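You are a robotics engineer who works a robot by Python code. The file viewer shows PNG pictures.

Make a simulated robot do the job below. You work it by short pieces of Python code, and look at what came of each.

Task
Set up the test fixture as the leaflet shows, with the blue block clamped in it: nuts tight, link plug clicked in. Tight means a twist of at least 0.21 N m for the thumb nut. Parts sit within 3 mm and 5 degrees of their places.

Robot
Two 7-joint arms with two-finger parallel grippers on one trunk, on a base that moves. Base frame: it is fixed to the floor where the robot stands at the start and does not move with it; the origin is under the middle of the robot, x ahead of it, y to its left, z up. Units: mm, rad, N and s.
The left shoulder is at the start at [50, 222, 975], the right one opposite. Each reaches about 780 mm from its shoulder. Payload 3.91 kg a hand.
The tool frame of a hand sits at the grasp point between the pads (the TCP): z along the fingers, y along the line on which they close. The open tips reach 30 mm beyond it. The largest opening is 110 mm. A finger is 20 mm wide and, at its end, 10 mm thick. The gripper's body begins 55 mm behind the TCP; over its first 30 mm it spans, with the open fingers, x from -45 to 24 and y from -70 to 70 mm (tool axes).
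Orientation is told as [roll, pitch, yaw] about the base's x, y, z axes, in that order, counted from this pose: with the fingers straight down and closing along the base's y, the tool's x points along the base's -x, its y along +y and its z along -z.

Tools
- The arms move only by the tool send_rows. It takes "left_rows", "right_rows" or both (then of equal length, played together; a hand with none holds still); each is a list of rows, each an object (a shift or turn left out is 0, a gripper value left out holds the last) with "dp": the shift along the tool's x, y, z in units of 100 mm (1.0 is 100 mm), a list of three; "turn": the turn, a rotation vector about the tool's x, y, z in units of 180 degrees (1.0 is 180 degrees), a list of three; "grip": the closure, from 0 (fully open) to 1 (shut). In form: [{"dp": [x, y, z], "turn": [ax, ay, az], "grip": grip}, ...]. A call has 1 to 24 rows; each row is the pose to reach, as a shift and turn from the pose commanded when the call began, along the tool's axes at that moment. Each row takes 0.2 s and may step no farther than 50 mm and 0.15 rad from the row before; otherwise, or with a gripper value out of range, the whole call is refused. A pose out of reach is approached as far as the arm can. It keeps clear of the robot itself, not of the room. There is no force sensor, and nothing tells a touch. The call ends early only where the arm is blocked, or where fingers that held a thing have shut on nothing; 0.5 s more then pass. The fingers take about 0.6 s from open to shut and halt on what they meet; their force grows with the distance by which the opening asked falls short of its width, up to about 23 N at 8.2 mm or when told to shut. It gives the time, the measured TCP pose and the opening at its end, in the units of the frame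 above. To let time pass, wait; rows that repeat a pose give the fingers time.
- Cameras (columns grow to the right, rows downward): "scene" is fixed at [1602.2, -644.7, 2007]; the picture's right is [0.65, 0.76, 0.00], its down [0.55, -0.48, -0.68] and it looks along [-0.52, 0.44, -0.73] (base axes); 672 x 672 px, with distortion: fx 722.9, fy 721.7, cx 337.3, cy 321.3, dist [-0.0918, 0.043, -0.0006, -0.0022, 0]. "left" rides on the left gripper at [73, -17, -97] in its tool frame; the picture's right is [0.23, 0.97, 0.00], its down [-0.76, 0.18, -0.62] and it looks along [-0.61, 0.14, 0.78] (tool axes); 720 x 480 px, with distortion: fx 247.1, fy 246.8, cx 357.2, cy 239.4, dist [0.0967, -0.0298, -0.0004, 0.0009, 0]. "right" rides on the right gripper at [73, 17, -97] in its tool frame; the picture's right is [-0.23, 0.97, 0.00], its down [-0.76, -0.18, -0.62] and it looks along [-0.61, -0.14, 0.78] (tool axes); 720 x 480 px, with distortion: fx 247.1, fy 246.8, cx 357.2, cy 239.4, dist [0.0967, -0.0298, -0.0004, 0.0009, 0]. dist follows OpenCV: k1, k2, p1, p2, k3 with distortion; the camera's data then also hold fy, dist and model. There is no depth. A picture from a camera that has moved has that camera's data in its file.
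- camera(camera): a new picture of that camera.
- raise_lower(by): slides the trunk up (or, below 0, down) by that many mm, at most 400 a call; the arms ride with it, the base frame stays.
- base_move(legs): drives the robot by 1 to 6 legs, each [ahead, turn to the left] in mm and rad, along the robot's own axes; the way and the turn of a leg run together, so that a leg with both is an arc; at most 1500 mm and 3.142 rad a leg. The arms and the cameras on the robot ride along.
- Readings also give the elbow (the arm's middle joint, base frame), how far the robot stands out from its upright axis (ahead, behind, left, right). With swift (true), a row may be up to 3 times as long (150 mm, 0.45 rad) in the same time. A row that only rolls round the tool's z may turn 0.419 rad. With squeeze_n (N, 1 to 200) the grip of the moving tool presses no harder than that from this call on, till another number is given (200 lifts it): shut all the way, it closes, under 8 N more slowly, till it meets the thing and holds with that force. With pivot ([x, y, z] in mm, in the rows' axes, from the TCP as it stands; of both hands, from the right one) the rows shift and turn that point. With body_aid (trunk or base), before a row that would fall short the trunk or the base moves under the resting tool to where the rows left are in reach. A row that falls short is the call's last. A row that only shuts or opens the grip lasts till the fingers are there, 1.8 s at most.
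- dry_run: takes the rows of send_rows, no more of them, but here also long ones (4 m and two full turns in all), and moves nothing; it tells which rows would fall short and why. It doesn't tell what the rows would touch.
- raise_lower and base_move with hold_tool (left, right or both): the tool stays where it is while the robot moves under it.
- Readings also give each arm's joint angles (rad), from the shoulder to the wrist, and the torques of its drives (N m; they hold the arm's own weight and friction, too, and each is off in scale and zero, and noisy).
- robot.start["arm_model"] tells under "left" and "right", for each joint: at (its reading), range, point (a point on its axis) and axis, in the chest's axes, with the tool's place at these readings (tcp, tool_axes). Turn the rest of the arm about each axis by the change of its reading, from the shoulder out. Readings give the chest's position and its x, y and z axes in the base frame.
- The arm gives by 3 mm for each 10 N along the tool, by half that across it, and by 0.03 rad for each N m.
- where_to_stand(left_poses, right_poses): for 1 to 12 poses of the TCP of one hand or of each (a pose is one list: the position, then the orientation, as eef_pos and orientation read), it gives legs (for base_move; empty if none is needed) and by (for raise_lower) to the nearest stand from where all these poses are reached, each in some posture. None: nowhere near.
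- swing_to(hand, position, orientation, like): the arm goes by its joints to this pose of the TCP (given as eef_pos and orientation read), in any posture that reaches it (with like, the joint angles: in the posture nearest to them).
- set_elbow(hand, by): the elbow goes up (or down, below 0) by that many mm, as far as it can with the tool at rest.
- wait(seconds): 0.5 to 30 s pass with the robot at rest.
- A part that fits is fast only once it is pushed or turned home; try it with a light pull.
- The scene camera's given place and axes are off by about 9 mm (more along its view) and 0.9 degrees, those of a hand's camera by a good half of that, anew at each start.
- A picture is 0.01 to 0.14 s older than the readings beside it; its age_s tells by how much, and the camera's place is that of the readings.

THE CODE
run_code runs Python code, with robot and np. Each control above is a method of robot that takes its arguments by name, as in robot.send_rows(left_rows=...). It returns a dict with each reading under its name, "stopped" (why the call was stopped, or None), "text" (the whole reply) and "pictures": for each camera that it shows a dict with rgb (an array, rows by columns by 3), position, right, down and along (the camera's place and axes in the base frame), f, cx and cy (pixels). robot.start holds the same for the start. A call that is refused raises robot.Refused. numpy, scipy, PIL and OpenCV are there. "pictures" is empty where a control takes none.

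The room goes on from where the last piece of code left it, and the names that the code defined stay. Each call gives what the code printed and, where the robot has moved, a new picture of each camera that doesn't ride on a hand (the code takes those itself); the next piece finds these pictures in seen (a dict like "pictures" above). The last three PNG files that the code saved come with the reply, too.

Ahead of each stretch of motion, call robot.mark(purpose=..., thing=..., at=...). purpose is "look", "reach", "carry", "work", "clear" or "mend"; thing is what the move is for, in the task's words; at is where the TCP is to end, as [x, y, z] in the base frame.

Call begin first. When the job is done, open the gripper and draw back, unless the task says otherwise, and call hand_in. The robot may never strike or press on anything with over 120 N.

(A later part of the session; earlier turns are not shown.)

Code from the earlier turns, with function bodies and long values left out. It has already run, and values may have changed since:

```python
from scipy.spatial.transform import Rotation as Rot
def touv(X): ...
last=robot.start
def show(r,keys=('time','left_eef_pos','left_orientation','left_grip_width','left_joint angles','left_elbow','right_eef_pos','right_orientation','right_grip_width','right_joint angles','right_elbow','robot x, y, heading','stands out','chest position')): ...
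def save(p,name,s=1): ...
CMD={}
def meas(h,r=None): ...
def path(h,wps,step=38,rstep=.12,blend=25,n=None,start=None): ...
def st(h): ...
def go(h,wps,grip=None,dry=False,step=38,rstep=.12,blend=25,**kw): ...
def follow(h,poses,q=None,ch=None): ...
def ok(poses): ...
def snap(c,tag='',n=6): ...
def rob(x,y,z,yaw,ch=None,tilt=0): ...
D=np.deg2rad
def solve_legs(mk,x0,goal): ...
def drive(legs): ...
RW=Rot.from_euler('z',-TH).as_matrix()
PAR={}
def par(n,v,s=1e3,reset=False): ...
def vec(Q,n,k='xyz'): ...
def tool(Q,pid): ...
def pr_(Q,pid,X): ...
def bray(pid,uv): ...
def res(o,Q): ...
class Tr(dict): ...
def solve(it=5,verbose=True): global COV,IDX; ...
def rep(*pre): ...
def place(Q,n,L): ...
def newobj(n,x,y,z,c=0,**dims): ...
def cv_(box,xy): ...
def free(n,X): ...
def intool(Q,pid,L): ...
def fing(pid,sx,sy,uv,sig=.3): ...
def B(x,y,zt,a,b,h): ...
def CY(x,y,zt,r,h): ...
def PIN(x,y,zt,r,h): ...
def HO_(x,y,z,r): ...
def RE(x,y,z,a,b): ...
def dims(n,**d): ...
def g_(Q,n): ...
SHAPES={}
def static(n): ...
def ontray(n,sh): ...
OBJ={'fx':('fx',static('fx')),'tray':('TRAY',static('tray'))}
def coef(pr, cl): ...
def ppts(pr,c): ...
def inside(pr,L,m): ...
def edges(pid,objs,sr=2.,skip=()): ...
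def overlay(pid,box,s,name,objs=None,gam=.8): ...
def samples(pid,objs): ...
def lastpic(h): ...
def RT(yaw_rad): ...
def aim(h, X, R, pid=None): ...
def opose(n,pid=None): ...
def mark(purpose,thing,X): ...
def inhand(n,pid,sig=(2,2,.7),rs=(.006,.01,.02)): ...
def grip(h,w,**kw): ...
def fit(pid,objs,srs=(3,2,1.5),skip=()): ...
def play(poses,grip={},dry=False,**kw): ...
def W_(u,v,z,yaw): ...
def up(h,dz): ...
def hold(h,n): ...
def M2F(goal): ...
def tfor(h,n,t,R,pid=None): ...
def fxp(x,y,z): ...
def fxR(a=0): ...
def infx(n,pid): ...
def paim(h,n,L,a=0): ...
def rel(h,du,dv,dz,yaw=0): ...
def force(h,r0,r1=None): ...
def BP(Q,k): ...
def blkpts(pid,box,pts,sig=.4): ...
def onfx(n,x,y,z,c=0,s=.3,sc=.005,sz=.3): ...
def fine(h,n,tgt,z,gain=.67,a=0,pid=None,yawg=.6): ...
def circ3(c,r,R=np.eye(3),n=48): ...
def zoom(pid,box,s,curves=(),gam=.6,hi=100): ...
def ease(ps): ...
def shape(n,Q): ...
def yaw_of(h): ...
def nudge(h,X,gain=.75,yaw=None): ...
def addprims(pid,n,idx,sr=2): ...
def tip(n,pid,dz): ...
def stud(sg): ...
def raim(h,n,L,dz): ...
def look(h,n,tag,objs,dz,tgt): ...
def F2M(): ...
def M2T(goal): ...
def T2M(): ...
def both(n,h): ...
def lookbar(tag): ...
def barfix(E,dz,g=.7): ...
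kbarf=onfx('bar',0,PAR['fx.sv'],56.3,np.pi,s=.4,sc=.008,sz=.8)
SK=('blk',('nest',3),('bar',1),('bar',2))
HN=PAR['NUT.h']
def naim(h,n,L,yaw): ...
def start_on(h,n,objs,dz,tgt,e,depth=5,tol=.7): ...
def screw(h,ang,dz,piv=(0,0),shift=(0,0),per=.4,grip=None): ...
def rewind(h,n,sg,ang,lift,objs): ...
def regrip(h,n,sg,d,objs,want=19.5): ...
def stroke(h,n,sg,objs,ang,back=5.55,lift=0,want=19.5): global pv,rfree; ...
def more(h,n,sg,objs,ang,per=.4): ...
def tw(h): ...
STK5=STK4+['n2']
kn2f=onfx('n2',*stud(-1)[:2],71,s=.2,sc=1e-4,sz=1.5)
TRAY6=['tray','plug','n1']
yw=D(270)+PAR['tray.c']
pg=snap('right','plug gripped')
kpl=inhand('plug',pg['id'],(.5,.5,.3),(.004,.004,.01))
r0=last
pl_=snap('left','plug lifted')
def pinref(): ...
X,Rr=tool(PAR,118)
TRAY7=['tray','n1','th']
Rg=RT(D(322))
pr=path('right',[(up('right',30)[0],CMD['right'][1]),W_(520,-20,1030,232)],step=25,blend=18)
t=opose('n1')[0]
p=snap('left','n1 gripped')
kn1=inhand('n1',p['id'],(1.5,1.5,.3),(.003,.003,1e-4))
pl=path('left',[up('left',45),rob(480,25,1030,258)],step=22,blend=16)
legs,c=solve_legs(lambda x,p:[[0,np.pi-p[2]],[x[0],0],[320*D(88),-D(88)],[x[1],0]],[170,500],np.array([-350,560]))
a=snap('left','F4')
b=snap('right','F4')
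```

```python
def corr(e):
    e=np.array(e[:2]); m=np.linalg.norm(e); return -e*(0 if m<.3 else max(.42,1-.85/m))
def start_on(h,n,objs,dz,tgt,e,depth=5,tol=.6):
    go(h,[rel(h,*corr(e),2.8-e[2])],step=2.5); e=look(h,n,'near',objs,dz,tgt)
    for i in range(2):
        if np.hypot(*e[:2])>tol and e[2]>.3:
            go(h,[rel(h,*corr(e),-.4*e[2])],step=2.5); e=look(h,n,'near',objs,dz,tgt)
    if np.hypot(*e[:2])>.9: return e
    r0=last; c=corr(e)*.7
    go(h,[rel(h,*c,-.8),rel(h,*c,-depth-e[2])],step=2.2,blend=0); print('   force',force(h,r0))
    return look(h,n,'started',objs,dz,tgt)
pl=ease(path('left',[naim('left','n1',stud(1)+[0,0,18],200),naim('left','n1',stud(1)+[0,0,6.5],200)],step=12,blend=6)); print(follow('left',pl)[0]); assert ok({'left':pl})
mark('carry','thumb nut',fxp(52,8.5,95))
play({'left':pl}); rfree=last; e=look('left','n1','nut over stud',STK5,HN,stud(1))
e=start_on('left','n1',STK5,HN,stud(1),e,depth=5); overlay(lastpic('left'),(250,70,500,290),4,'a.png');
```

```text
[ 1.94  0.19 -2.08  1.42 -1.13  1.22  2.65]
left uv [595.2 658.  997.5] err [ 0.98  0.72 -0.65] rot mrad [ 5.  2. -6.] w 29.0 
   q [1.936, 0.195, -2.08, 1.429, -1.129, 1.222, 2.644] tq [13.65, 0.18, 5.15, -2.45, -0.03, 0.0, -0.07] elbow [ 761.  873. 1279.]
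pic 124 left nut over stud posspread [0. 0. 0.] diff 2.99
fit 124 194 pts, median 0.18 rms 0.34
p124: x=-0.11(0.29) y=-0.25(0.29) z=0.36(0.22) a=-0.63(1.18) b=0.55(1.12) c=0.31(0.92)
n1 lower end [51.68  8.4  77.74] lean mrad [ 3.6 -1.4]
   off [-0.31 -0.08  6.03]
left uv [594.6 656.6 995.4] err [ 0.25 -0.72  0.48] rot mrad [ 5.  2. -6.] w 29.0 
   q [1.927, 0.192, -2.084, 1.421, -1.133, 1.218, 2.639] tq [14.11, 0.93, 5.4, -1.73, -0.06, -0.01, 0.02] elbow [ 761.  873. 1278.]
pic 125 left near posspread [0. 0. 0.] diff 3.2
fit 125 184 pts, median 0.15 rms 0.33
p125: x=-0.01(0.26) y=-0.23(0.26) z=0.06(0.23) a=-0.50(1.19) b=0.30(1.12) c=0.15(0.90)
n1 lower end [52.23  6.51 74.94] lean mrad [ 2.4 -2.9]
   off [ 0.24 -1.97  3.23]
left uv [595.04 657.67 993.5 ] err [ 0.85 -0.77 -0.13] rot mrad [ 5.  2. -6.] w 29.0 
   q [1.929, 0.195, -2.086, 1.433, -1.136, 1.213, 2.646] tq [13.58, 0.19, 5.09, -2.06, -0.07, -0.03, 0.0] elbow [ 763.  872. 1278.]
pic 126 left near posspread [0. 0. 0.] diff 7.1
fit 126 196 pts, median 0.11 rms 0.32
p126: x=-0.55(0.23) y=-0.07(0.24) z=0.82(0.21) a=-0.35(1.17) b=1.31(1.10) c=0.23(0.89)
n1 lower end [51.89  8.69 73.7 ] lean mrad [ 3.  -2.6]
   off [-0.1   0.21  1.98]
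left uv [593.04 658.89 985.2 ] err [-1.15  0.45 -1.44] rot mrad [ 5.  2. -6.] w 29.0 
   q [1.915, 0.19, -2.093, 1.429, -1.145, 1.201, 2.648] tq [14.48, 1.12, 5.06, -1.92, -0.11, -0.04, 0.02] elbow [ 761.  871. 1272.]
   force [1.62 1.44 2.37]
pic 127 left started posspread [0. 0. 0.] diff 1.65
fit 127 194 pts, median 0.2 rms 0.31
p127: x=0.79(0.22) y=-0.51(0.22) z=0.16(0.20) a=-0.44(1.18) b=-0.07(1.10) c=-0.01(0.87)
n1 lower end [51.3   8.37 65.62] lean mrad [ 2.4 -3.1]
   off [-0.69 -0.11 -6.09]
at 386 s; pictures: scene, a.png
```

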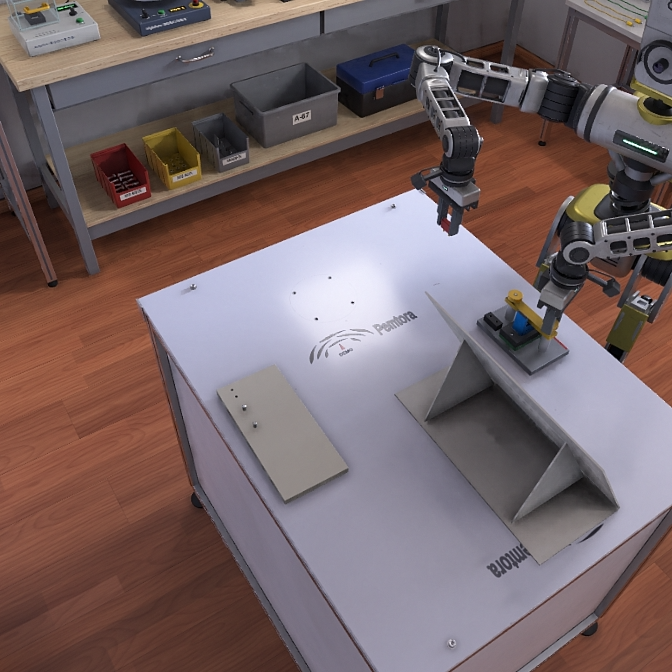

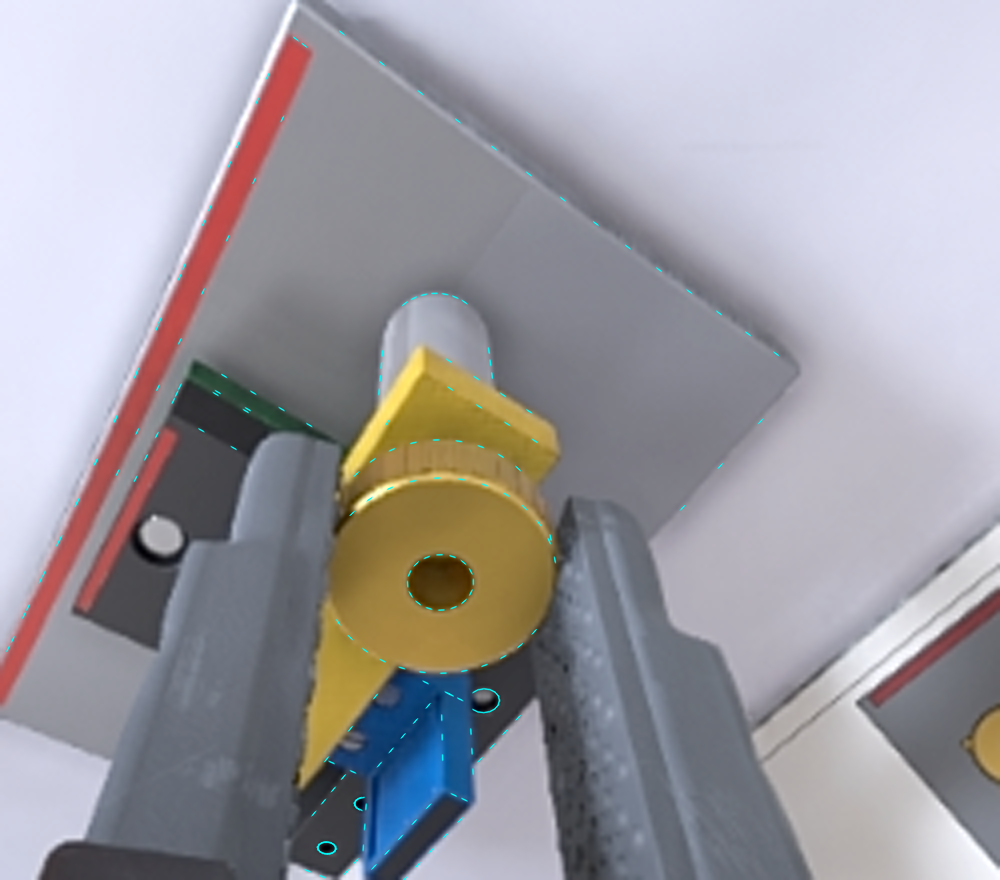

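```python
mark('work','thumb nut',fxp(52,8.5,90))
go('left',[rel('left',.3,0,-7.5)],step=2.5); print(force('left',rfree)); e=look('left','n1','on thread',STK5,HN,stud(1)); assert -11.2<e[2]<-9.5
pv=vec(PAR,kn1)[:2]
screw('left',5.4,.6,pv); print(force('left',rfree),tw('left')); e3=look('left','n1','turned',STK5,HN,stud(1)); print('advance',e[2]-e3[2])
assert not last['stopped'] and e[2]-e3[2]>.4
lift=float(np.clip(touv(meas('left')[0])[2]-touv(CMD['left'][0])[2],0,3))
gap=stroke('left','n1',1,STK5,5.5,5.5,lift)
overlay(lastpic('left'),(250,70,500,290),4,'a.png');
```

```text
left uv [593.95 658.92 982.4 ] err [-0.55  0.48  3.26] rot mrad [ 3.  2. -6.] w 29.0 
   q [1.908, 0.192, -2.096, 1.435, -1.152, 1.189, 2.651] tq [11.5, 0.89, 3.87, -0.93, 0.03, 0.24, -0.02] elbow [ 763.  869. 1271.]
[ 1.48  3.48 -3.29]
pic 128 left on thread posspread [0. 0. 0.] diff 2.55
fit 128 194 pts, median 0.2 rms 0.31
p128: x=0.42(0.20) y=-0.46(0.21) z=-0.09(0.19) a=-0.18(1.16) b=0.11(1.08) c=-0.46(0.85)
n1 lower end [51.94  8.46 61.58] lean mrad [ 2.1 -1.2]
   off [ -0.05  -0.02 -10.14]
left uv [593.94 658.32 981.4 ] err [-0.3  -0.25  2.86] rot mrad [-2.  5. -3.] w 29.0 
   q [1.676, 0.279, -1.758, 1.436, -1.452, 1.424, -2.677] tq [11.87, -0.57, 4.65, -0.22, 0.16, 0.53, -0.11] elbow [ 786.  870. 1209.]
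[-1.39  5.87 -1.11] 0.11
pic 129 left turned posspread [0. 0. 0.] diff 12.6
fit 129 322 pts, median 0.22 rms 0.48
p129: x=0.10(0.19) y=0.23(0.19) z=-0.04(0.15) a=-0.13(0.87) b=0.37(0.96) c=-0.72(0.74)
n1 lower end [52.09  8.47 60.65] lean mrad [5.1 5.5]
   off [  0.09  -0.01 -11.07]
advance 0.9321236983136032
left uv [594.92 660.49 981.7 ] err [0.68 1.92 0.3 ] rot mrad [-1.  5. -5.] w 40.0 
   q [1.677, 0.283, -1.756, 1.442, -1.45, 1.428, -2.677] tq [14.37, -0.53, 5.83, -0.78, 0.01, 0.11, 0.01] elbow [ 788.  872. 1207.]
left uv [594.44 660.31 981.6 ] err [0.2  1.75 0.2 ] rot mrad [ 1. -3.  2.] w 40.0 
   q [1.911, 0.188, -2.101, 1.438, -1.154, 1.189, 2.763] tq [13.91, 0.29, 5.06, -2.35, 0.03, 0.1, -0.04] elbow [ 762.  870. 1274.]
pic 130 left rewound posspread [0. 0. 0.] diff 0.96
fit 130 220 pts, median 0.18 rms 0.35
p130: x=0.47(0.18) y=-0.41(0.19) z=-0.08(0.19) a=-0.31(1.12) b=-0.07(1.08) c=-1.19(0.83)
n1_f34: x=52.01(0.17) y=8.45(0.16) z=75.25(0.38) c=0.00(0.10)
TCP from nut top [ 0.36  1.14 19.57]
left uv [596.59 658.82 982.1 ] err [2.35 0.25 0.7 ] rot mrad [ 1. -3.  2.] w 28.4 
   q [1.911, 0.19, -2.101, 1.436, -1.154, 1.189, 2.761] tq [13.29, 0.71, 4.98, -1.22, 0.13, 0.17, -0.06] elbow [ 762.  870. 1274.]
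pic 131 left regripped posspread [0. 0. 0.] diff 10.53
fit 131 178 pts, median 0.12 rms 0.39
p131: x=-0.42(0.17) y=-0.07(0.18) z=-0.14(0.19) a=-0.25(1.04) b=0.04(0.99) c=-1.93(0.86)
fit 131 178 pts, median 0.17 rms 0.39
p131: x=-0.39(0.19) y=-0.09(0.19) z=-0.15(0.21) a=-0.10(1.18) b=0.18(1.12) c=-2.07(0.87)
n1_h35: x=-0.71(0.19) y=0.13(0.09) z=19.74(0.26) a=-0.24(3.96) b=0.04(3.91) c=-0.00(0.10)
left uv [594.3  659.28 980.6 ] err [0.52 0.43 0.3 ] rot mrad [ 1.  1. -2.] w 28.3 
   q [1.662, 0.279, -1.74, 1.44, -1.47, 1.44, -2.669] tq [13.23, -1.73, 5.94, 0.34, 0.5, -0.05, -0.1] elbow [ 788.  872. 1204.]
force [-4.49  5.01  1.42] twist -0.1
pic 132 left turned posspread [0. 0. 0.] diff 1.19
fit 132 323 pts, median 0.24 rms 0.49
p132: x=0.18(0.17) y=-0.21(0.17) z=0.26(0.14) a=-0.73(0.87) b=0.62(0.95) c=-0.08(0.73)
n1 lower end [52.08  8.49 59.61] lean mrad [2.6 5.3]
   off [  0.1    0.02 -12.1 ]
GAP 3.22
at 398 s; pictures: scene, a.png
```

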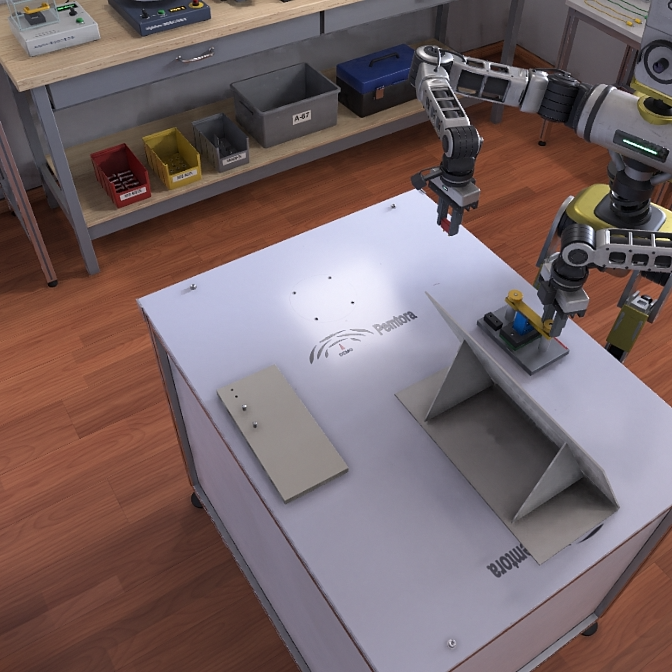

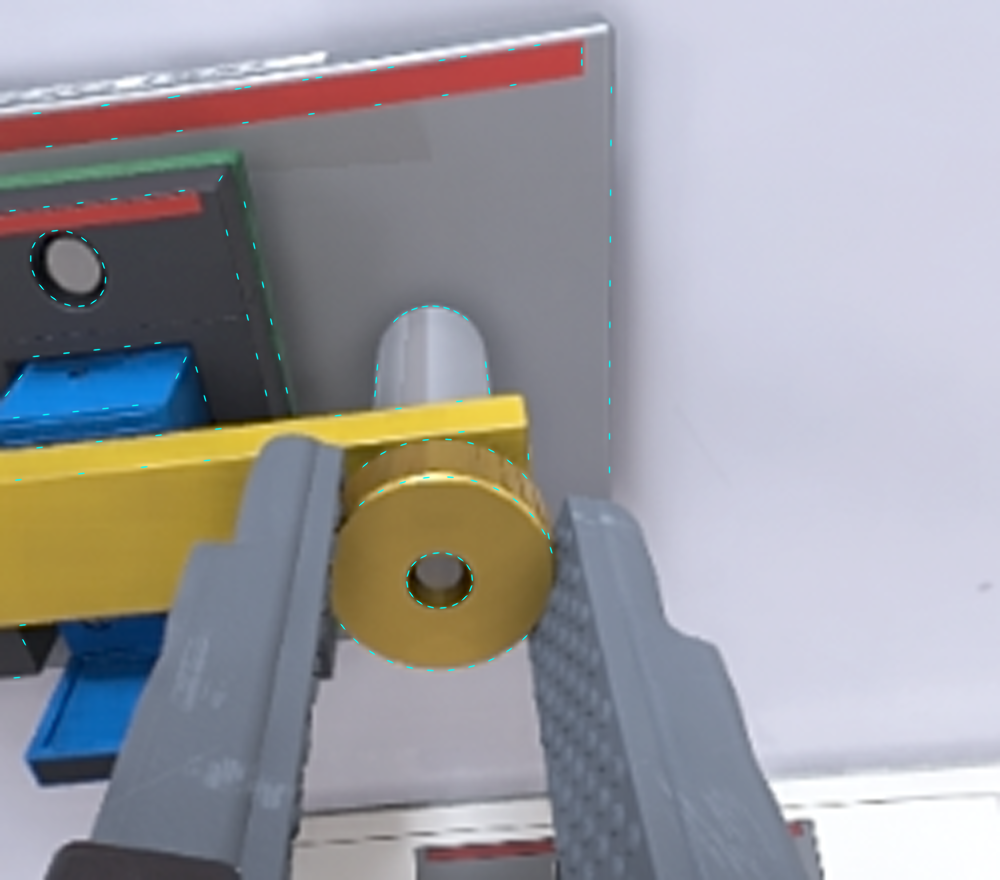

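```python
def tw(h): return last[h+'_joint torques'][6]+.015 if h=='right' else -(last[h+'_joint torques'][6]+.045)
gap=stroke('left','n1',1,STK5,5.7,5.6); assert gap>1.6 and not last['stopped']
gap=stroke('left','n1',1,STK5,5.7,5.7); assert gap>.4 and not last['stopped']
gap=stroke('left','n1',1,STK5,2.8,5.7); tot=2.8; hist=[(tot,tw('left'))]
w0=last['left_grip_width']
while tw('left')<.28 and tot<5.6 and not last['stopped']:
    a=.4 if tw('left')<.11 else .15
    screw('left',a,.15*a,pv,per=.2); tot+=a; hist.append((round(tot,2),round(tw('left'),2),last['left_grip_width']))
    if abs(last['left_grip_width']-w0)>.35 and max(x[1] for x in hist)>.15: break
print(hist)
e=look('left','n1','tight',STK5,HN,stud(1)); print(e[2]+PAR['fx.sh']-PAR[kbarf+'.z']); overlay(lastpic('left'),(270,140,450,300),5,'a.png');
```

```text
left uv [593.3  659.84 980.8 ] err [-0.48  0.99  0.5 ] rot mrad [ 1. -0. -5.] w 40.3 
   q [1.662, 0.279, -1.74, 1.442, -1.47, 1.438, -2.669] tq [13.95, -0.39, 5.83, -0.43, -0.02, 0.04, 0.02] elbow [ 788.  872. 1204.]
left uv [593.86 659.52 980.8 ] err [0.08 0.67 0.5 ] rot mrad [-0.  1.  3.] w 40.3 
   q [1.918, 0.185, -2.115, 1.44, -1.138, 1.175, 2.859] tq [14.05, 1.07, 4.94, -1.88, -0.13, -0.01, -0.02] elbow [ 760.  874. 1274.]
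pic 133 left rewound posspread [0. 0. 0.] diff 1.92
fit 133 208 pts, median 0.19 rms 0.38
p133: x=-0.17(0.17) y=0.49(0.17) z=0.22(0.19) a=0.27(1.11) b=0.19(1.09) c=-1.53(0.79)
n1_f36: x=52.09(0.17) y=8.47(0.17) z=74.24(0.39) c=-0.00(0.10)
TCP from nut top [-0.52  1.33 19.66]
left uv [594.25 659.58 980.6 ] err [0.15 1.52 0.43] rot mrad [0. 1. 3.] w 29.0 
   q [1.916, 0.185, -2.114, 1.435, -1.138, 1.178, 2.855] tq [13.89, -0.11, 5.88, -1.95, 0.2, -0.2, -0.04] elbow [ 759.  872. 1274.]
pic 134 left regripped posspread [0. 0. 0.] diff 5.64
fit 134 179 pts, median 0.13 rms 0.34
p134: x=-0.03(0.16) y=-0.27(0.16) z=0.17(0.19) a=-0.13(1.07) b=0.27(1.00) c=-1.96(0.84)
fit 134 179 pts, median 0.19 rms 0.33
p134: x=-0.05(0.17) y=-0.25(0.17) z=0.20(0.21) a=-0.32(1.19) b=0.03(1.13) c=-1.86(0.86)
n1_h37: x=-0.26(0.19) y=0.08(0.09) z=19.89(0.26) a=0.02(3.96) b=0.04(3.91) c=0.00(0.10)
left uv [594.85 658.96 980.  ] err [0.89 0.84 0.97] rot mrad [ 2.  3. -1.] w 29.0 
   q [1.67, 0.278, -1.751, 1.436, -1.456, 1.431, -2.775] tq [13.17, -1.24, 6.2, 0.56, 0.38, -0.14, -0.05] elbow [ 789.  870. 1208.]
force [-5.19  4.13  1.05] twist -0.05
pic 135 left turned posspread [0. 0. 0.] diff 2.57
fit 135 319 pts, median 0.2 rms 0.47
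p135: x=-0.03(0.16) y=0.23(0.16) z=-0.16(0.13) a=0.14(0.89) b=0.01(0.97) c=-2.66(0.72)
n1 lower end [52.13  8.61 58.52] lean mrad [2.2 1.7]
   off [  0.14   0.14 -13.19]
GAP 2.14
left uv [592.59 659.22 978.7 ] err [-1.37  1.1  -0.33] rot mrad [ 1.  5. -7.] w 39.9 
   q [1.67, 0.276, -1.751, 1.438, -1.457, 1.431, -2.775] tq [13.93, -0.44, 5.88, -0.62, -0.04, 0.07, 0.01] elbow [ 789.  870. 1208.]
left uv [594.69 658.03 980.4 ] err [ 0.73 -0.1   1.37] rot mrad [1. 0. 1.] w 39.9 
   q [1.906, 0.19, -2.103, 1.435, -1.152, 1.183, 2.859] tq [13.97, 0.44, 5.13, -1.87, 0.03, 0.1, -0.05] elbow [ 761.  871. 1271.]
pic 136 left rewound posspread [0. 0. 0.] diff 10.42
fit 136 217 pts, median 0.12 rms 0.31
p136: x=-0.54(0.14) y=0.13(0.15) z=0.35(0.16) a=-0.50(0.94) b=0.09(0.87) c=-1.64(0.77)
n1_f38: x=52.00(0.16) y=8.45(0.16) z=73.13(0.36) c=0.00(0.10)
TCP from nut top [ 0.47  0.6  20.51]
left uv [594.69 658.03 980.5 ] err [ 0.73 -0.1   1.47] rot mrad [1. 0. 1.] w 29.0 
   q [1.906, 0.19, -2.103, 1.435, -1.152, 1.183, 2.859] tq [13.76, 0.93, 4.97, -1.57, 0.03, 0.01, -0.06] elbow [ 761.  871. 1271.]
pic 137 left regripped posspread [0. 0. 0.] diff 7.01
fit 137 195 pts, median 0.13 rms 0.33
p137: x=-0.50(0.14) y=-0.02(0.15) z=0.25(0.17) a=-0.23(0.96) b=0.00(0.89) c=-2.04(0.83)
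fit 137 195 pts, median 0.13 rms 0.33
p137: x=-0.50(0.15) y=-0.03(0.15) z=0.28(0.18) a=-0.06(1.00) b=-0.11(0.92) c=-2.02(0.83)
n1_h39: x=-0.72(0.19) y=0.14(0.09) z=20.55(0.26) a=0.32(3.96) b=0.95(3.91) c=0.00(0.10)
left uv [594.65 658.93 978.7 ] err [1.05 0.6  0.82] rot mrad [ 0.  4. -4.] w 29.0 
   q [1.656, 0.279, -1.737, 1.438, -1.473, 1.44, -2.773] tq [13.22, -0.02, 6.05, -0.23, 0.14, -0.01, -0.09] elbow [ 789.  868. 1201.]
force [-1.91  3.14  0.92] twist -0.09
pic 138 left turned posspread [0. 0. 0.] diff 6.08
fit 138 337 pts, median 0.21 rms 0.44
p138: x=0.13(0.13) y=0.04(0.14) z=0.39(0.13) a=0.37(0.83) b=-0.43(0.81) c=-1.66(0.66)
n1 lower end [52.04  8.36 57.04] lean mrad [0.6 1.2]
   off [  0.05  -0.12 -14.67]
GAP 0.66
left uv [594.54 659.01 978.6 ] err [0.93 0.68 0.72] rot mrad [ 0.  4. -5.] w 40.3 
   q [1.656, 0.279, -1.738, 1.438, -1.471, 1.44, -2.773] tq [14.01, -0.08, 5.91, -0.4, 0.0, 0.04, 0.02] elbow [ 789.  868. 1201.]
left uv [593.24 660.94 978.7 ] err [-0.37  2.61  0.82] rot mrad [-1.  1.  2.] w 40.3 
   q [1.895, 0.199, -2.084, 1.447, -1.178, 1.192, 2.878] tq [14.05, 0.88, 5.01, -1.93, -0.1, -0.03, 0.0] elbow [ 763.  874. 1267.]
pic 139 left rewound posspread [0. 0. 0.] diff 10.75
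fit 139 224 pts, median 0.13 rms 0.36
p139: x=-0.11(0.13) y=-0.21(0.14) z=-0.07(0.16) a=-0.16(0.94) b=-0.81(0.85) c=-1.29(0.74)
n1_f40: x=52.04(0.16) y=8.42(0.17) z=72.06(0.35) c=0.00(0.10)
TCP from nut top [-0.63  1.98 19.94]
left uv [595.   659.29 977.9 ] err [1.   2.13 0.37] rot mrad [-4. -0.  1.] w 29.3 
   q [1.892, 0.199, -2.086, 1.442, -1.18, 1.19, 2.873] tq [13.71, 0.62, 5.08, -1.75, -0.08, -0.01, -0.03] elbow [ 762.  870. 1268.]
pic 140 left regripped posspread [0. 0. 0.] diff 7.95
fit 140 193 pts, median 0.12 rms 0.35
p140: x=-0.16(0.13) y=0.15(0.14) z=-0.06(0.17) a=0.13(0.96) b=-0.23(0.88) c=-1.95(0.82)
fit 140 193 pts, median 0.12 rms 0.33
p140: x=-0.18(0.14) y=0.14(0.14) z=-0.07(0.17) a=0.20(1.00) b=-0.37(0.90) c=-1.95(0.82)
n1_h41: x=-0.93(0.19) y=0.18(0.09) z=19.20(0.26) a=0.31(3.96) b=0.75(3.91) c=0.00(0.10)
left uv [594.11 657.84 977.  ] err [1.26 2.16 0.03] rot mrad [ 3. -1.  1.] w 29.3 
   q [1.735, 0.251, -1.857, 1.424, -1.375, 1.36, 0.115] tq [14.23, -0.74, 6.98, -1.73, -0.29, -0.83, -0.16] elbow [ 780.  870. 1226.]
force [-4.49 -3.04  0.43] twist -0.16
pic 141 left turned posspread [0. 0. 0.] diff 1.73
fit 141 276 pts, median 0.21 rms 0.44
p141: x=0.44(0.16) y=-0.06(0.17) z=0.02(0.12) a=1.27(0.95) b=0.55(0.97) c=-0.23(0.77)
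n1 lower end [52.22  8.76 56.45] lean mrad [-10.9   3.3]
   off [  0.22   0.28 -15.24]
GAP -0.04
left uv [593.65 657.56 977.  ] err [0.91 1.81 0.05] rot mrad [ 1. -3.  2.] w 29.3 
   q [1.728, 0.253, -1.848, 1.424, -1.386, 1.367, -0.031] tq [13.92, -1.13, 6.65, -1.5, -0.27, -0.57, -0.19] elbow [ 780.  867. 1222.]
left uv [591.04 656.77 976.8 ] err [-1.59  0.91 -0.13] rot mrad [ 5. -3.  2.] w 29.0 
   q [1.73, 0.246, -1.852, 1.417, -1.379, 1.365, -0.183] tq [15.14, 1.37, 6.37, -1.47, -0.61, 0.13, -0.17] elbow [ 776.  869. 1222.]
left uv [590.86 657.24 976.8 ] err [-1.67  1.29 -0.1 ] rot mrad [4. 1. 3.] w 28.7 
   q [1.723, 0.25, -1.841, 1.421, -1.386, 1.368, -0.33] tq [14.19, 1.53, 5.66, -1.62, -0.85, -0.02, -0.3] elbow [ 779.  865. 1224.]
[(2.8, 0.115), (2.95, 0.15, 29.3), (3.1, 0.12, 29.0), (3.25, 0.26, 28.7)]
pic 142 left tight posspread [0. 0. 0.] diff 12.04
fit 142 169 pts, median 0.19 rms 0.51
p142: x=0.02(0.16) y=-0.08(0.15) z=-0.08(0.13) a=0.57(0.92) b=-0.12(1.09) c=1.04(0.83)
n1 lower end [49.88  7.54 56.23] lean mrad [-4.6  5.9]
   off [ -2.12  -0.94 -15.46]
-0.2860773721677887
at 422 s; pictures: scene, a.png
```

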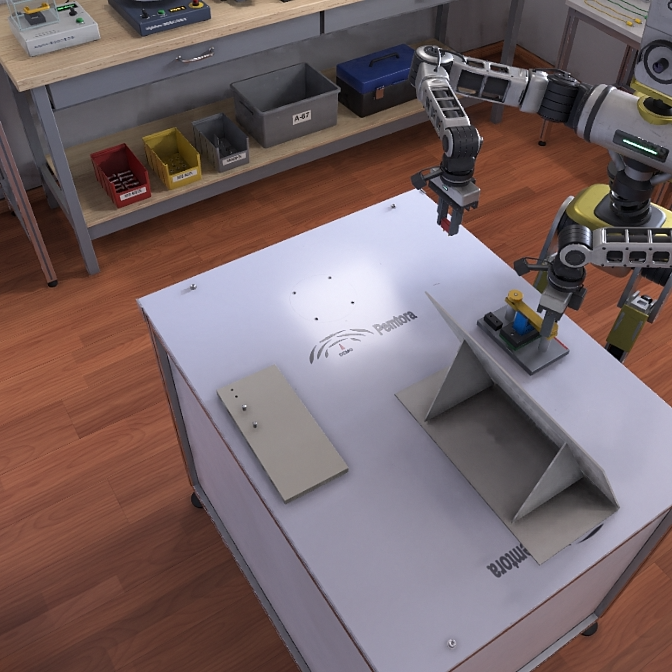

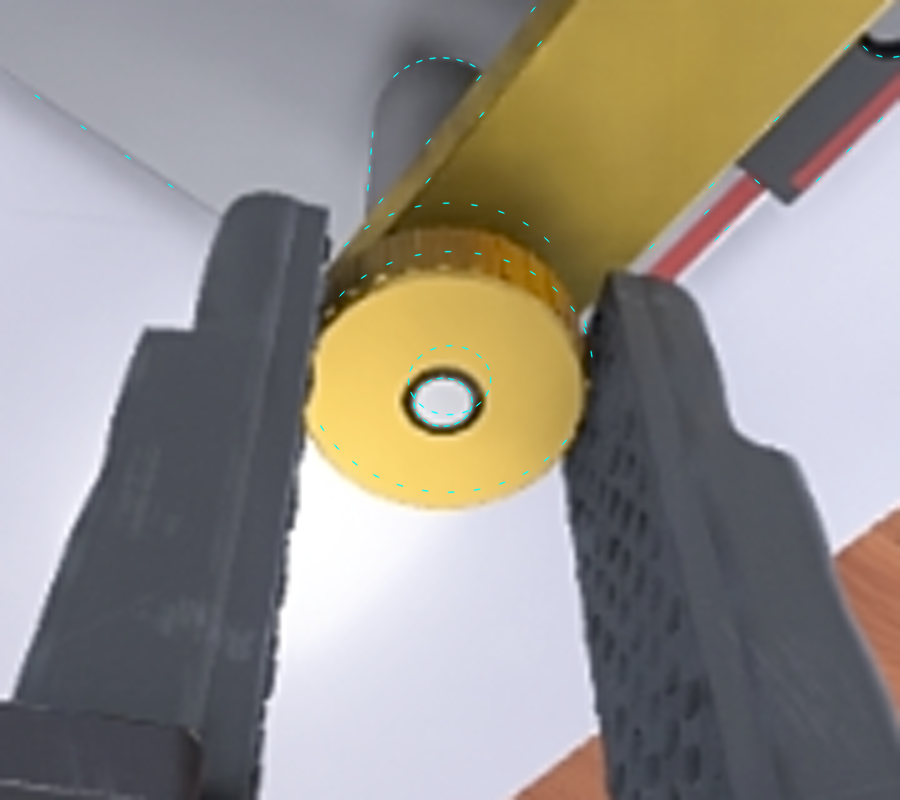

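```python
kn1f=onfx('n1',*stud(1)[:2],71.2,s=.2,sc=1e-4,sz=1.5); STK6=STK5+['n1']; fit(142,STK6,skip=SK); rep(kn1f)
hist=[]
for i in range(6):
    screw('left',.2,0,pv,per=.2); hist.append((round(tw('left'),2),last['left_grip_width']))
    if last['stopped'] or tw('left')>.33: break
print(hist)
kn1f=onfx('n1',*stud(1)[:2],71.2,s=.2,sc=1e-4,sz=1.5); p=snap('left','tight'); fit(p['id'],STK6,skip=SK); rep(kn1f); X,Rr=tool(PAR,p['id']); print('nut in tool',Rr.T@(opose('n1')[0]-X))
overlay(p['id'],(270,140,450,300),5,'a.png');
```

```text
fit 142 198 pts, median 0.18 rms 0.43
p142: x=0.03(0.16) y=-0.08(0.15) z=-0.07(0.13) a=0.62(0.92) b=-0.15(1.09) c=1.10(0.83)
n1_f42: x=52.02(0.15) y=8.52(0.13) z=71.53(0.31) c=0.00(0.10)
left uv [590.48 659.11 976.4 ] err [-1.96  2.99 -0.5 ] rot mrad [ 3. -2.  9.] w 28.6 
   q [1.714, 0.251, -1.829, 1.422, -1.398, 1.377, -0.52] tq [15.11, 0.98, 5.74, -1.23, -0.87, -0.08, -0.46] elbow [ 780.  867. 1220.]
[(0.42, 28.6)]
pic 143 left tight posspread [0. 0. 0.] diff 4.1
fit 143 166 pts, median 0.23 rms 0.45
p143: x=0.28(0.16) y=-1.05(0.15) z=-0.03(0.15) a=1.24(0.95) b=0.90(1.13) c=-1.46(0.85)
n1_f43: x=52.04(0.17) y=8.58(0.12) z=71.45(0.31) c=0.00(0.10)
nut in tool [-3.49 -0.02 18.75]
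at 423 s; pictures: scene, a.png
```

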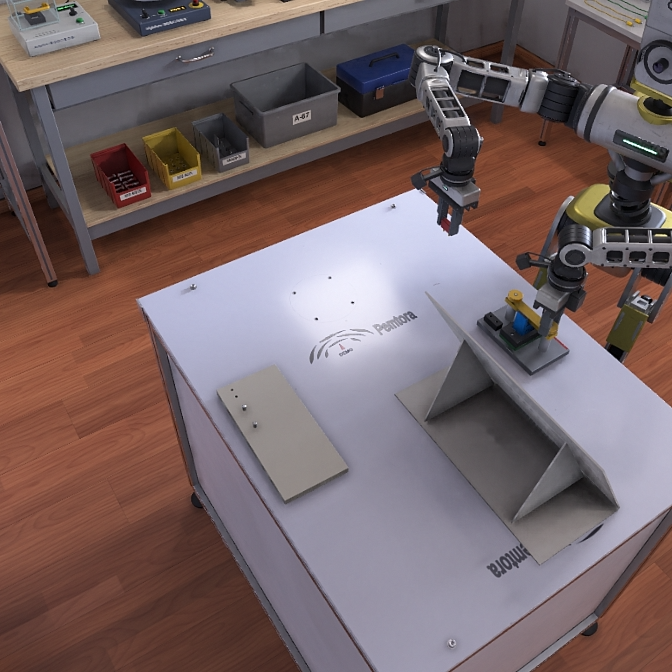

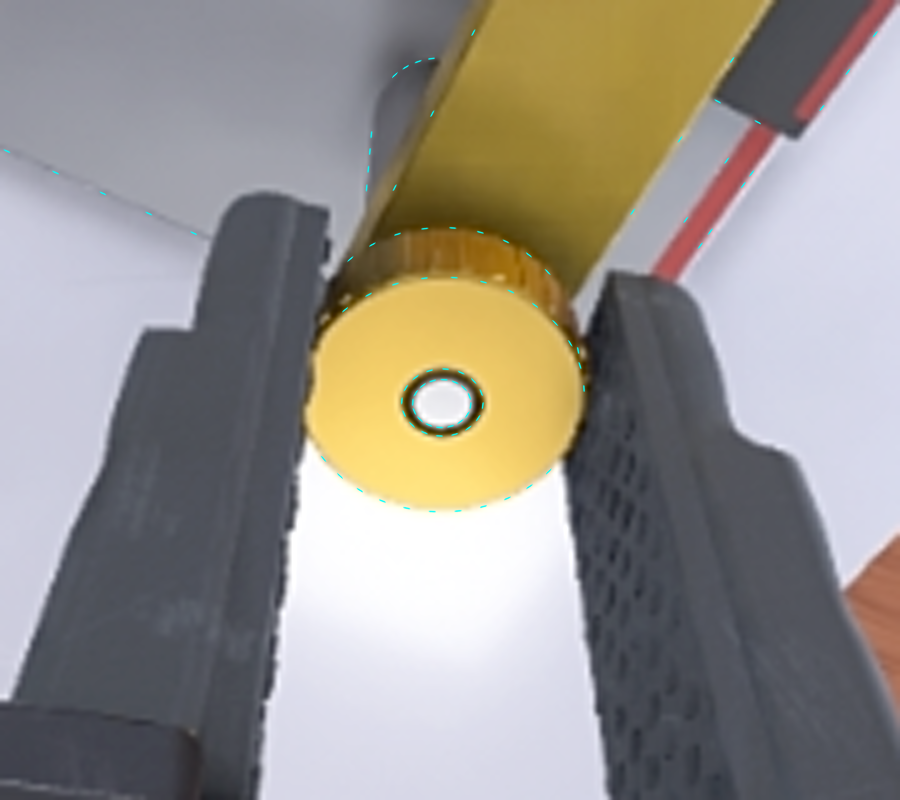

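```python
X,Rr=tool(PAR,123); tips=[]
for xy in[(215,148),(420,102)]:
    c_,d_=bray(123,cv_((305,180,7),xy)); c_=Rr.T@(c_-X); d_=Rr.T@d_; tips.append(c_+d_*(45.3-c_[2])/d_[2])
for xy in[(128,176),(486,97)]:
    c_,d_=bray(123,cv_((305,180,7),xy)); c_=Rr.T@(c_-X); d_=Rr.T@d_; print('corner',c_+d_*(35-c_[2])/d_[2])
print(tips,pinref())
PINC=np.array([.62,-.62,47.3])
def sock(): return np.array([PAR['fx.ku'],PAR['fx.kv'],PAR['fx.kh']])
def plaim(dz):
    R=RT(np.pi/2+PAR['fx.c']); return aim('right',fxp(*(sock()+[0,0,dz]))-R@PINC,R)
def lookplug(tag):
    p=snap('right',tag); fit(p['id'],STK6+['plug'],skip=SK+('plug',)); X,Rr=tool(PAR,p['id'])
    e=fxR().T@(X+Rr@PINC-vec(PAR,'fx'))-sock(); a=Rot.from_matrix(Rr@RT(np.pi/2+PAR['fx.c']).T).as_rotvec(); print('pin tips off',e,'mrad',(a*1000).round(1)); return e,a
mark('clear','thumb nut',[715,745,1045]); grip('left',44)
pl=path('left',[up('left',40),W_(715,745,1045,40)],step=26,blend=12)
pr=hold('right',4)+ease(path('right',[(plaim(75)[0]+RW.T@[-10,-3,0],plaim(0)[1]),plaim(50),plaim(6.5)],step=22,blend=12)); assert ok({'left':pl,'right':pr})
mark('carry','link plug',fxp(*(sock()+[0,0,35.2])))
play({'left':pl,'right':pr}); rfree=last; e,a=lookplug('plug over socket'); overlay(lastpic('right'),(240,120,450,310),5,'a.png');
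```

```text
corner [  4.89 -16.01  35.  ]
corner [ 5.26 15.56 35.  ]
[array([  0.29, -10.27,  45.3 ]), array([ 0.57,  9.15, 45.3 ])] [ 0.76 -0.86 35.3 ]
left uv [593.25 657.5  977.2 ] err [0.81 1.38 0.3 ] rot mrad [ 5.  0. -0.] w 43.5 
   q [1.714, 0.253, -1.829, 1.421, -1.398, 1.377, -0.532] tq [14.07, 0.22, 5.63, -0.45, -0.1, -0.02, -0.05] elbow [ 780.  867. 1220.]
left uv [ 716.49  746.74 1045.5 ] err [1.49 1.74 0.5 ] rot mrad [-0. -1. -0.] w 43.5 
   q [1.916, 0.752, -1.841, 1.819, -1.335, 1.484, -0.183] tq [11.56, -1.07, 5.98, -1.16, -0.02, 0.01, -0.04] elbow [ 881.  980. 1254.]
right uv [485.13 612.73 955.1 ] err [ 0.64 -2.41 -0.59] rot mrad [-5.  2. -0.] w 31.0 
   q [1.658, 0.407, -1.817, 1.494, -1.477, 1.368, 1.388] tq [12.73, -0.06, 7.69, -0.47, -0.15, -0.13, -0.04] elbow [ 210.  682. 1198.]
pic 144 right plug over socket posspread [0. 0. 0.] diff 1.75
fit 144 223 pts, median 0.21 rms 0.44
p144: x=-0.29(0.15) y=0.56(0.18) z=0.19(0.18) a=0.43(1.22) b=-0.17(1.04) c=-1.20(0.93)
pin tips off [ 0.28 -1.06  6.17] mrad [-4.7  2.6 -1.9]
at 427 s; pictures: scene, a.png
```

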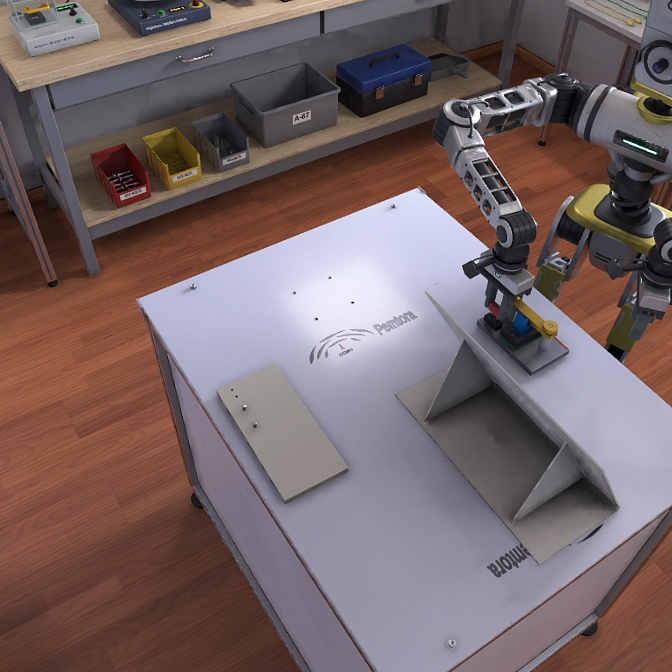

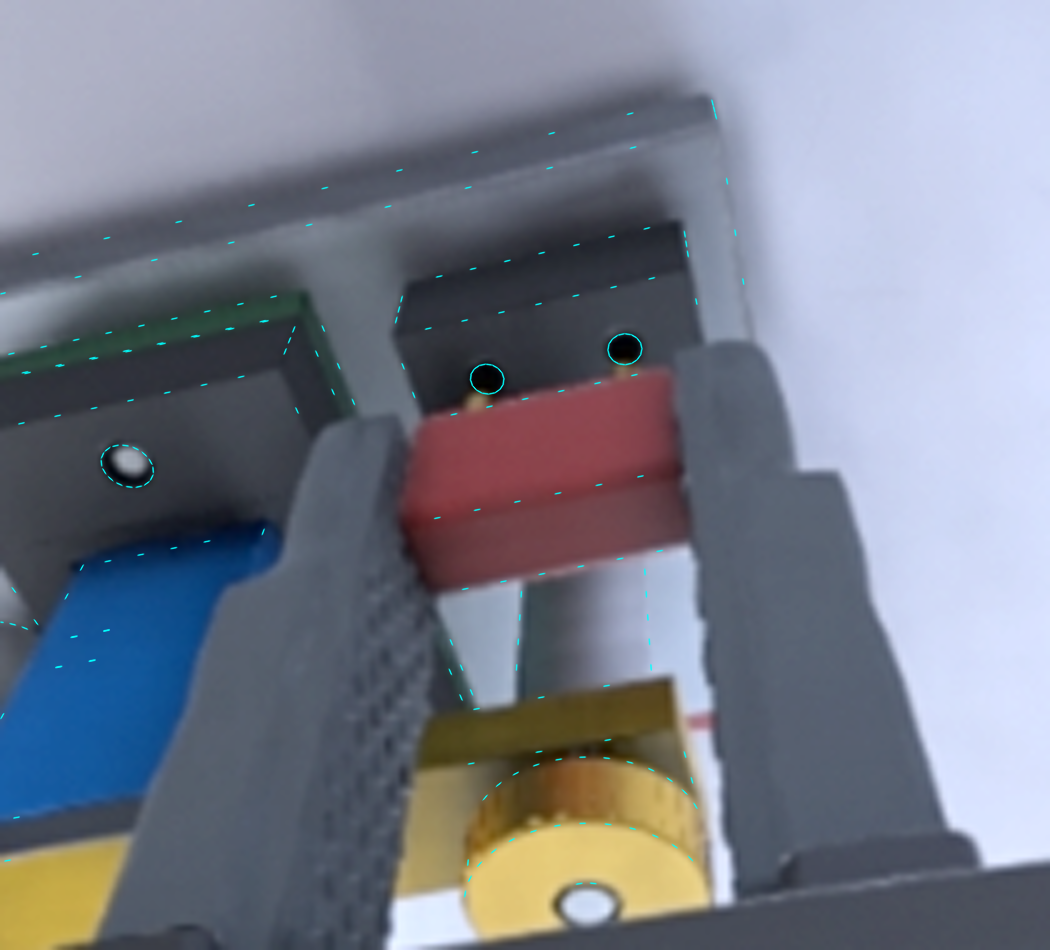

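```python
PINC=np.array([.58,-.48,47.3])
e=e+[-.14,.04,0]
go('right',[rel('right',*corr(e),2.8-e[2])],step=2.5); e,a=lookplug('near')
for i in range(2):
    if np.hypot(*e[:2])>.5 and e[2]>.5: go('right',[rel('right',*corr(e),-.35*e[2])],step=2.5); e,a=lookplug('near')
if np.hypot(*e[:2])<.8:
    c_=corr(e)*.7; rfree=last
    go('right',[rel('right',*c_,-.8),rel('right',*c_,-4.5-e[2])],step=2.2,blend=0); print(force('right',rfree)); e,a=lookplug('started')
overlay(lastpic('right'),(280,140,420,270),7,'a.png');
```

```text
right uv [485.25 615.28 952.9 ] err [ 0.83 -0.29  0.58] rot mrad [-4.  2. -0.] w 31.0 
   q [1.655, 0.407, -1.819, 1.496, -1.48, 1.365, 1.391] tq [13.1, -0.12, 8.16, -0.55, -0.05, -0.06, 0.03] elbow [ 209.  681. 1202.]
pic 145 right near posspread [0. 0. 0.] diff 10.48
fit 145 217 pts, median 0.22 rms 0.45
p145: x=0.08(0.14) y=0.01(0.17) z=-0.16(0.18) a=0.06(1.22) b=-0.01(1.04) c=-1.17(0.93)
pin tips off [ 0.43 -0.37  3.74] mrad [-4.4  3.1 -2.1]
right uv [484.63 615.39 952.2 ] err [ 0.38 -0.34  1.19] rot mrad [-4.  2. -0.] w 31.0 
   q [1.653, 0.407, -1.82, 1.496, -1.482, 1.363, 1.391] tq [12.74, -0.49, 7.83, -0.75, -0.09, -0.1, -0.05] elbow [ 209.  681. 1202.]
pic 146 right near posspread [0. 0. 0.] diff 11.72
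fit 146 208 pts, median 0.19 rms 0.43
p146: x=-0.24(0.14) y=0.42(0.17) z=-0.14(0.17) a=0.17(1.23) b=0.22(1.04) c=-1.12(0.94)
pin tips off [0.51 0.01 2.71] mrad [-4.   2.7 -2. ]
right uv [484.65 614.58 951.2 ] err [ 0.62 -1.14  1.14] rot mrad [-4.  2. -0.] w 31.0 
   q [1.651, 0.405, -1.82, 1.496, -1.482, 1.361, 1.391] tq [12.77, -0.19, 7.7, -0.87, -0.07, -0.1, -0.03] elbow [ 210.  680. 1200.]
pic 147 right near posspread [0. 0. 0.] diff 4.69
fit 147 200 pts, median 0.19 rms 0.43
p147: x=-0.57(0.14) y=0.39(0.17) z=0.14(0.17) a=0.27(1.23) b=0.19(1.04) c=-1.37(0.95)
pin tips off [ 0.4  -0.03  1.54] mrad [-3.5  2.3 -2.4]
right uv [485.26 614.57 945.6 ] err [ 1.34 -1.15  1.58] rot mrad [-5.  2. -0.] w 31.0 
   q [1.639, 0.403, -1.826, 1.491, -1.491, 1.351, 1.391] tq [12.62, -0.29, 7.85, -0.91, -0.07, -0.09, -0.02] elbow [ 211.  679. 1197.]
[ 0.37 -0.05 -0.24]
pic 148 right started posspread [0. 0. 0.] diff 0.81
fit 148 160 pts, median 0.17 rms 0.4
p148: x=-0.33(0.15) y=0.05(0.18) z=-0.18(0.19) a=0.28(1.24) b=-0.22(1.06) c=-0.23(1.04)
pin tips off [ 0.7  -0.23 -4.54] mrad [-4.2  2.2 -2.2]
at 430 s; pictures: scene, a.png
```

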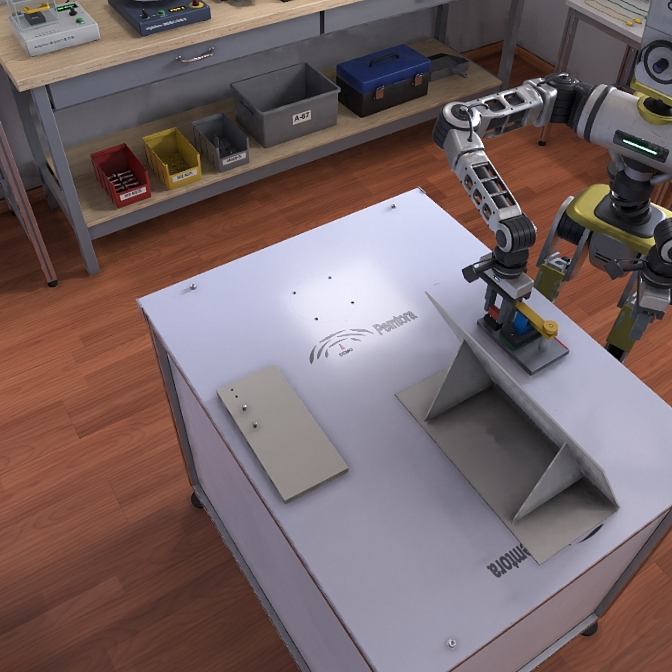

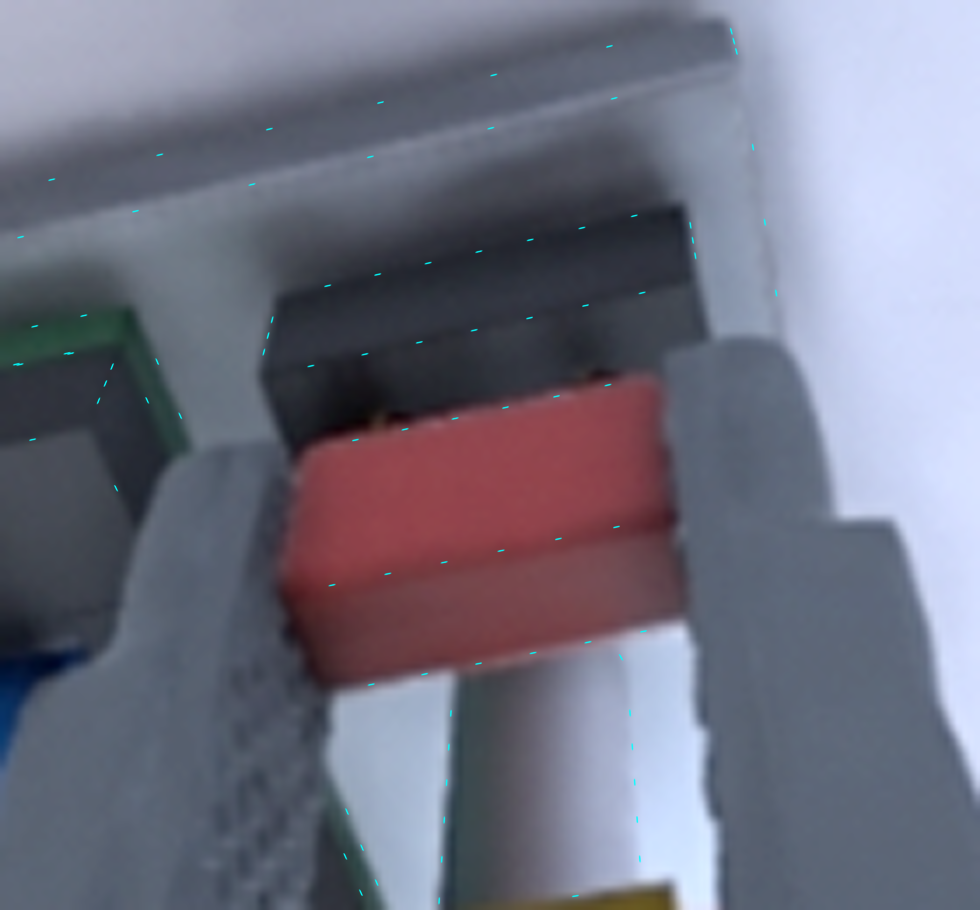

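```python
import inspect
print(sock())
print(force('right',rfree))
print(lookplug('pl_re'))
```

```text
[-57.99 -34.36  16.03]
[ 0.37 -0.05 -0.24]
pic 149 right pl_re posspread [0. 0. 0.] diff 12.27
fit 149 161 pts, median 0.16 rms 0.39
p149: x=-0.31(0.15) y=0.04(0.17) z=-0.15(0.19) a=0.25(1.24) b=-0.16(1.05) c=-0.24(1.04)
pin tips off [ 0.69 -0.25 -4.52] mrad [-4.2  2.3 -2.3]
(array([ 0.69, -0.25, -4.52]), array([-0.,  0., -0.]))
at 430 s; pictures: none, as the robot has not moved
```

```python
mark('work','link plug',fxp(*(sock()+[0,0,35.2])))
r=go('right',[rel('right',-.2,0,-8.5)],step=2.5)
print(r['stopped'], r['right_gripper'] if 'right_gripper' in r else '')
print(force('right',rfree))
e,a=lookplug('pl_p1')
overlay(lastpic('right'),(280,140,420,270),7,'a.png')
```

```text
right uv [484.67 615.8  937.7 ] err [0.95 0.08 2.18] rot mrad [-7.  0. -0.] w 31.0 
   q [1.627, 0.407, -1.831, 1.496, -1.504, 1.335, 1.395] tq [10.28, 0.09, 5.77, -0.18, 0.06, 0.48, -0.05] elbow [ 211.  683. 1191.]
None 
[-2.51  2.01 -4.23]
pic 150 right pl_p1 posspread [0. 0. 0.] diff 1.34
fit 150 155 pts, median 0.19 rms 0.4
p150: x=-0.35(0.15) y=-0.20(0.17) z=0.05(0.19) a=0.12(1.24) b=-0.04(1.07) c=-0.59(1.02)
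pin tips off [  0.12   0.13 -11.63] mrad [-6.9 -0.6 -2.5]
at 431 s; pictures: scene, a.png
```

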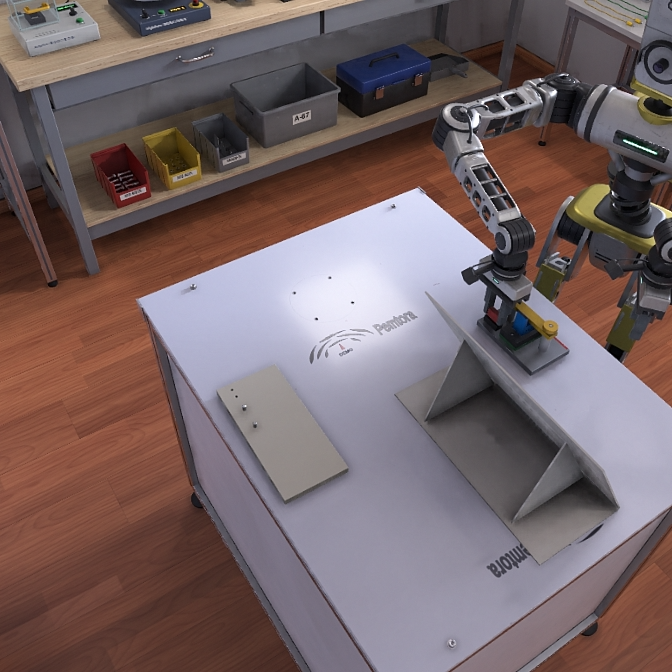

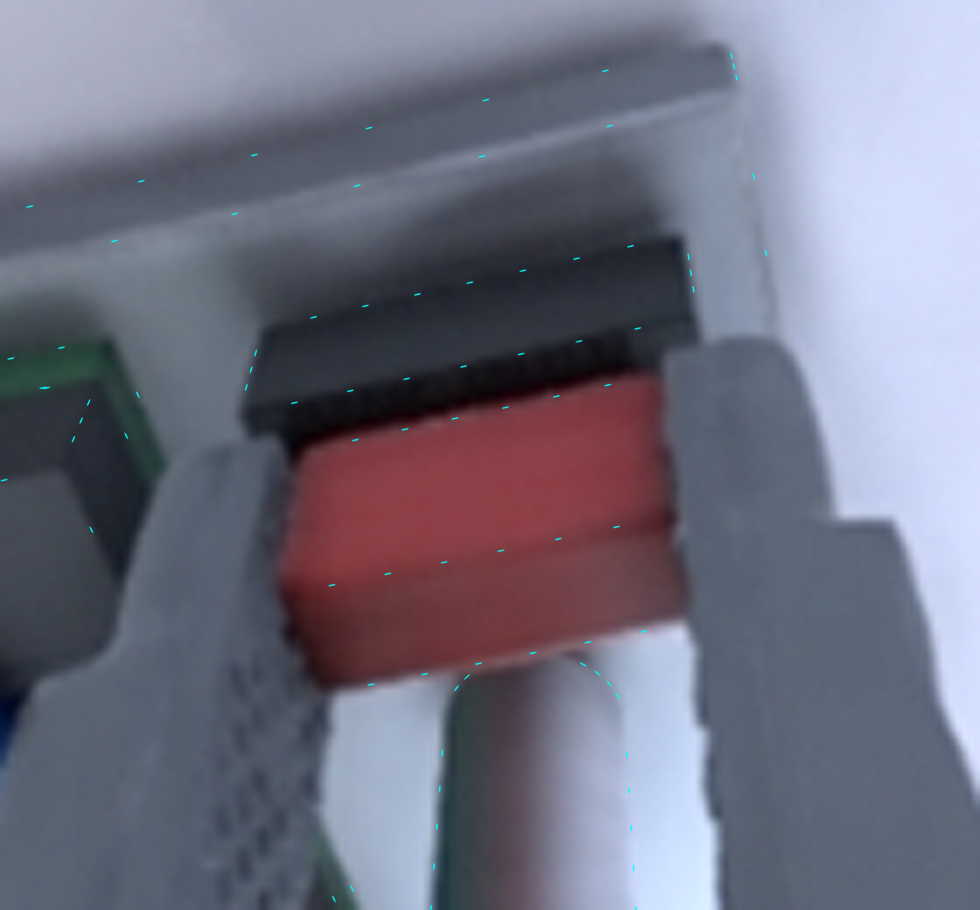

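```python
r=go('right',[rel('right',0,0,-4.5)],step=2.3)
print(r['stopped'])
print(force('right',rfree))
e,a=lookplug('pl_p2')
overlay(lastpic('right'),(280,140,420,270),7,'a.png')
```

```text
right uv [484.88 613.71 937.6 ] err [ 1.17 -2.02  6.58] rot mrad [-2.  3. -0.] w 31.0 
   q [1.623, 0.4, -1.831, 1.484, -1.503, 1.339, 1.389] tq [7.73, 0.18, 3.71, -0.5, 0.06, 0.08, 0.05] elbow [ 213.  682. 1192.]
None
[ -1.68   0.45 -11.35]
pic 151 right pl_p2 posspread [0. 0. 0.] diff 7.85
fit 151 152 pts, median 0.17 rms 0.42
p151: x=-0.21(0.15) y=0.37(0.17) z=-0.12(0.19) a=0.15(1.24) b=0.01(1.08) c=-0.20(1.02)
pin tips off [  0.38  -0.45 -12.29] mrad [-3.6  4.1 -1.1]
at 432 s; pictures: scene, a.png
```

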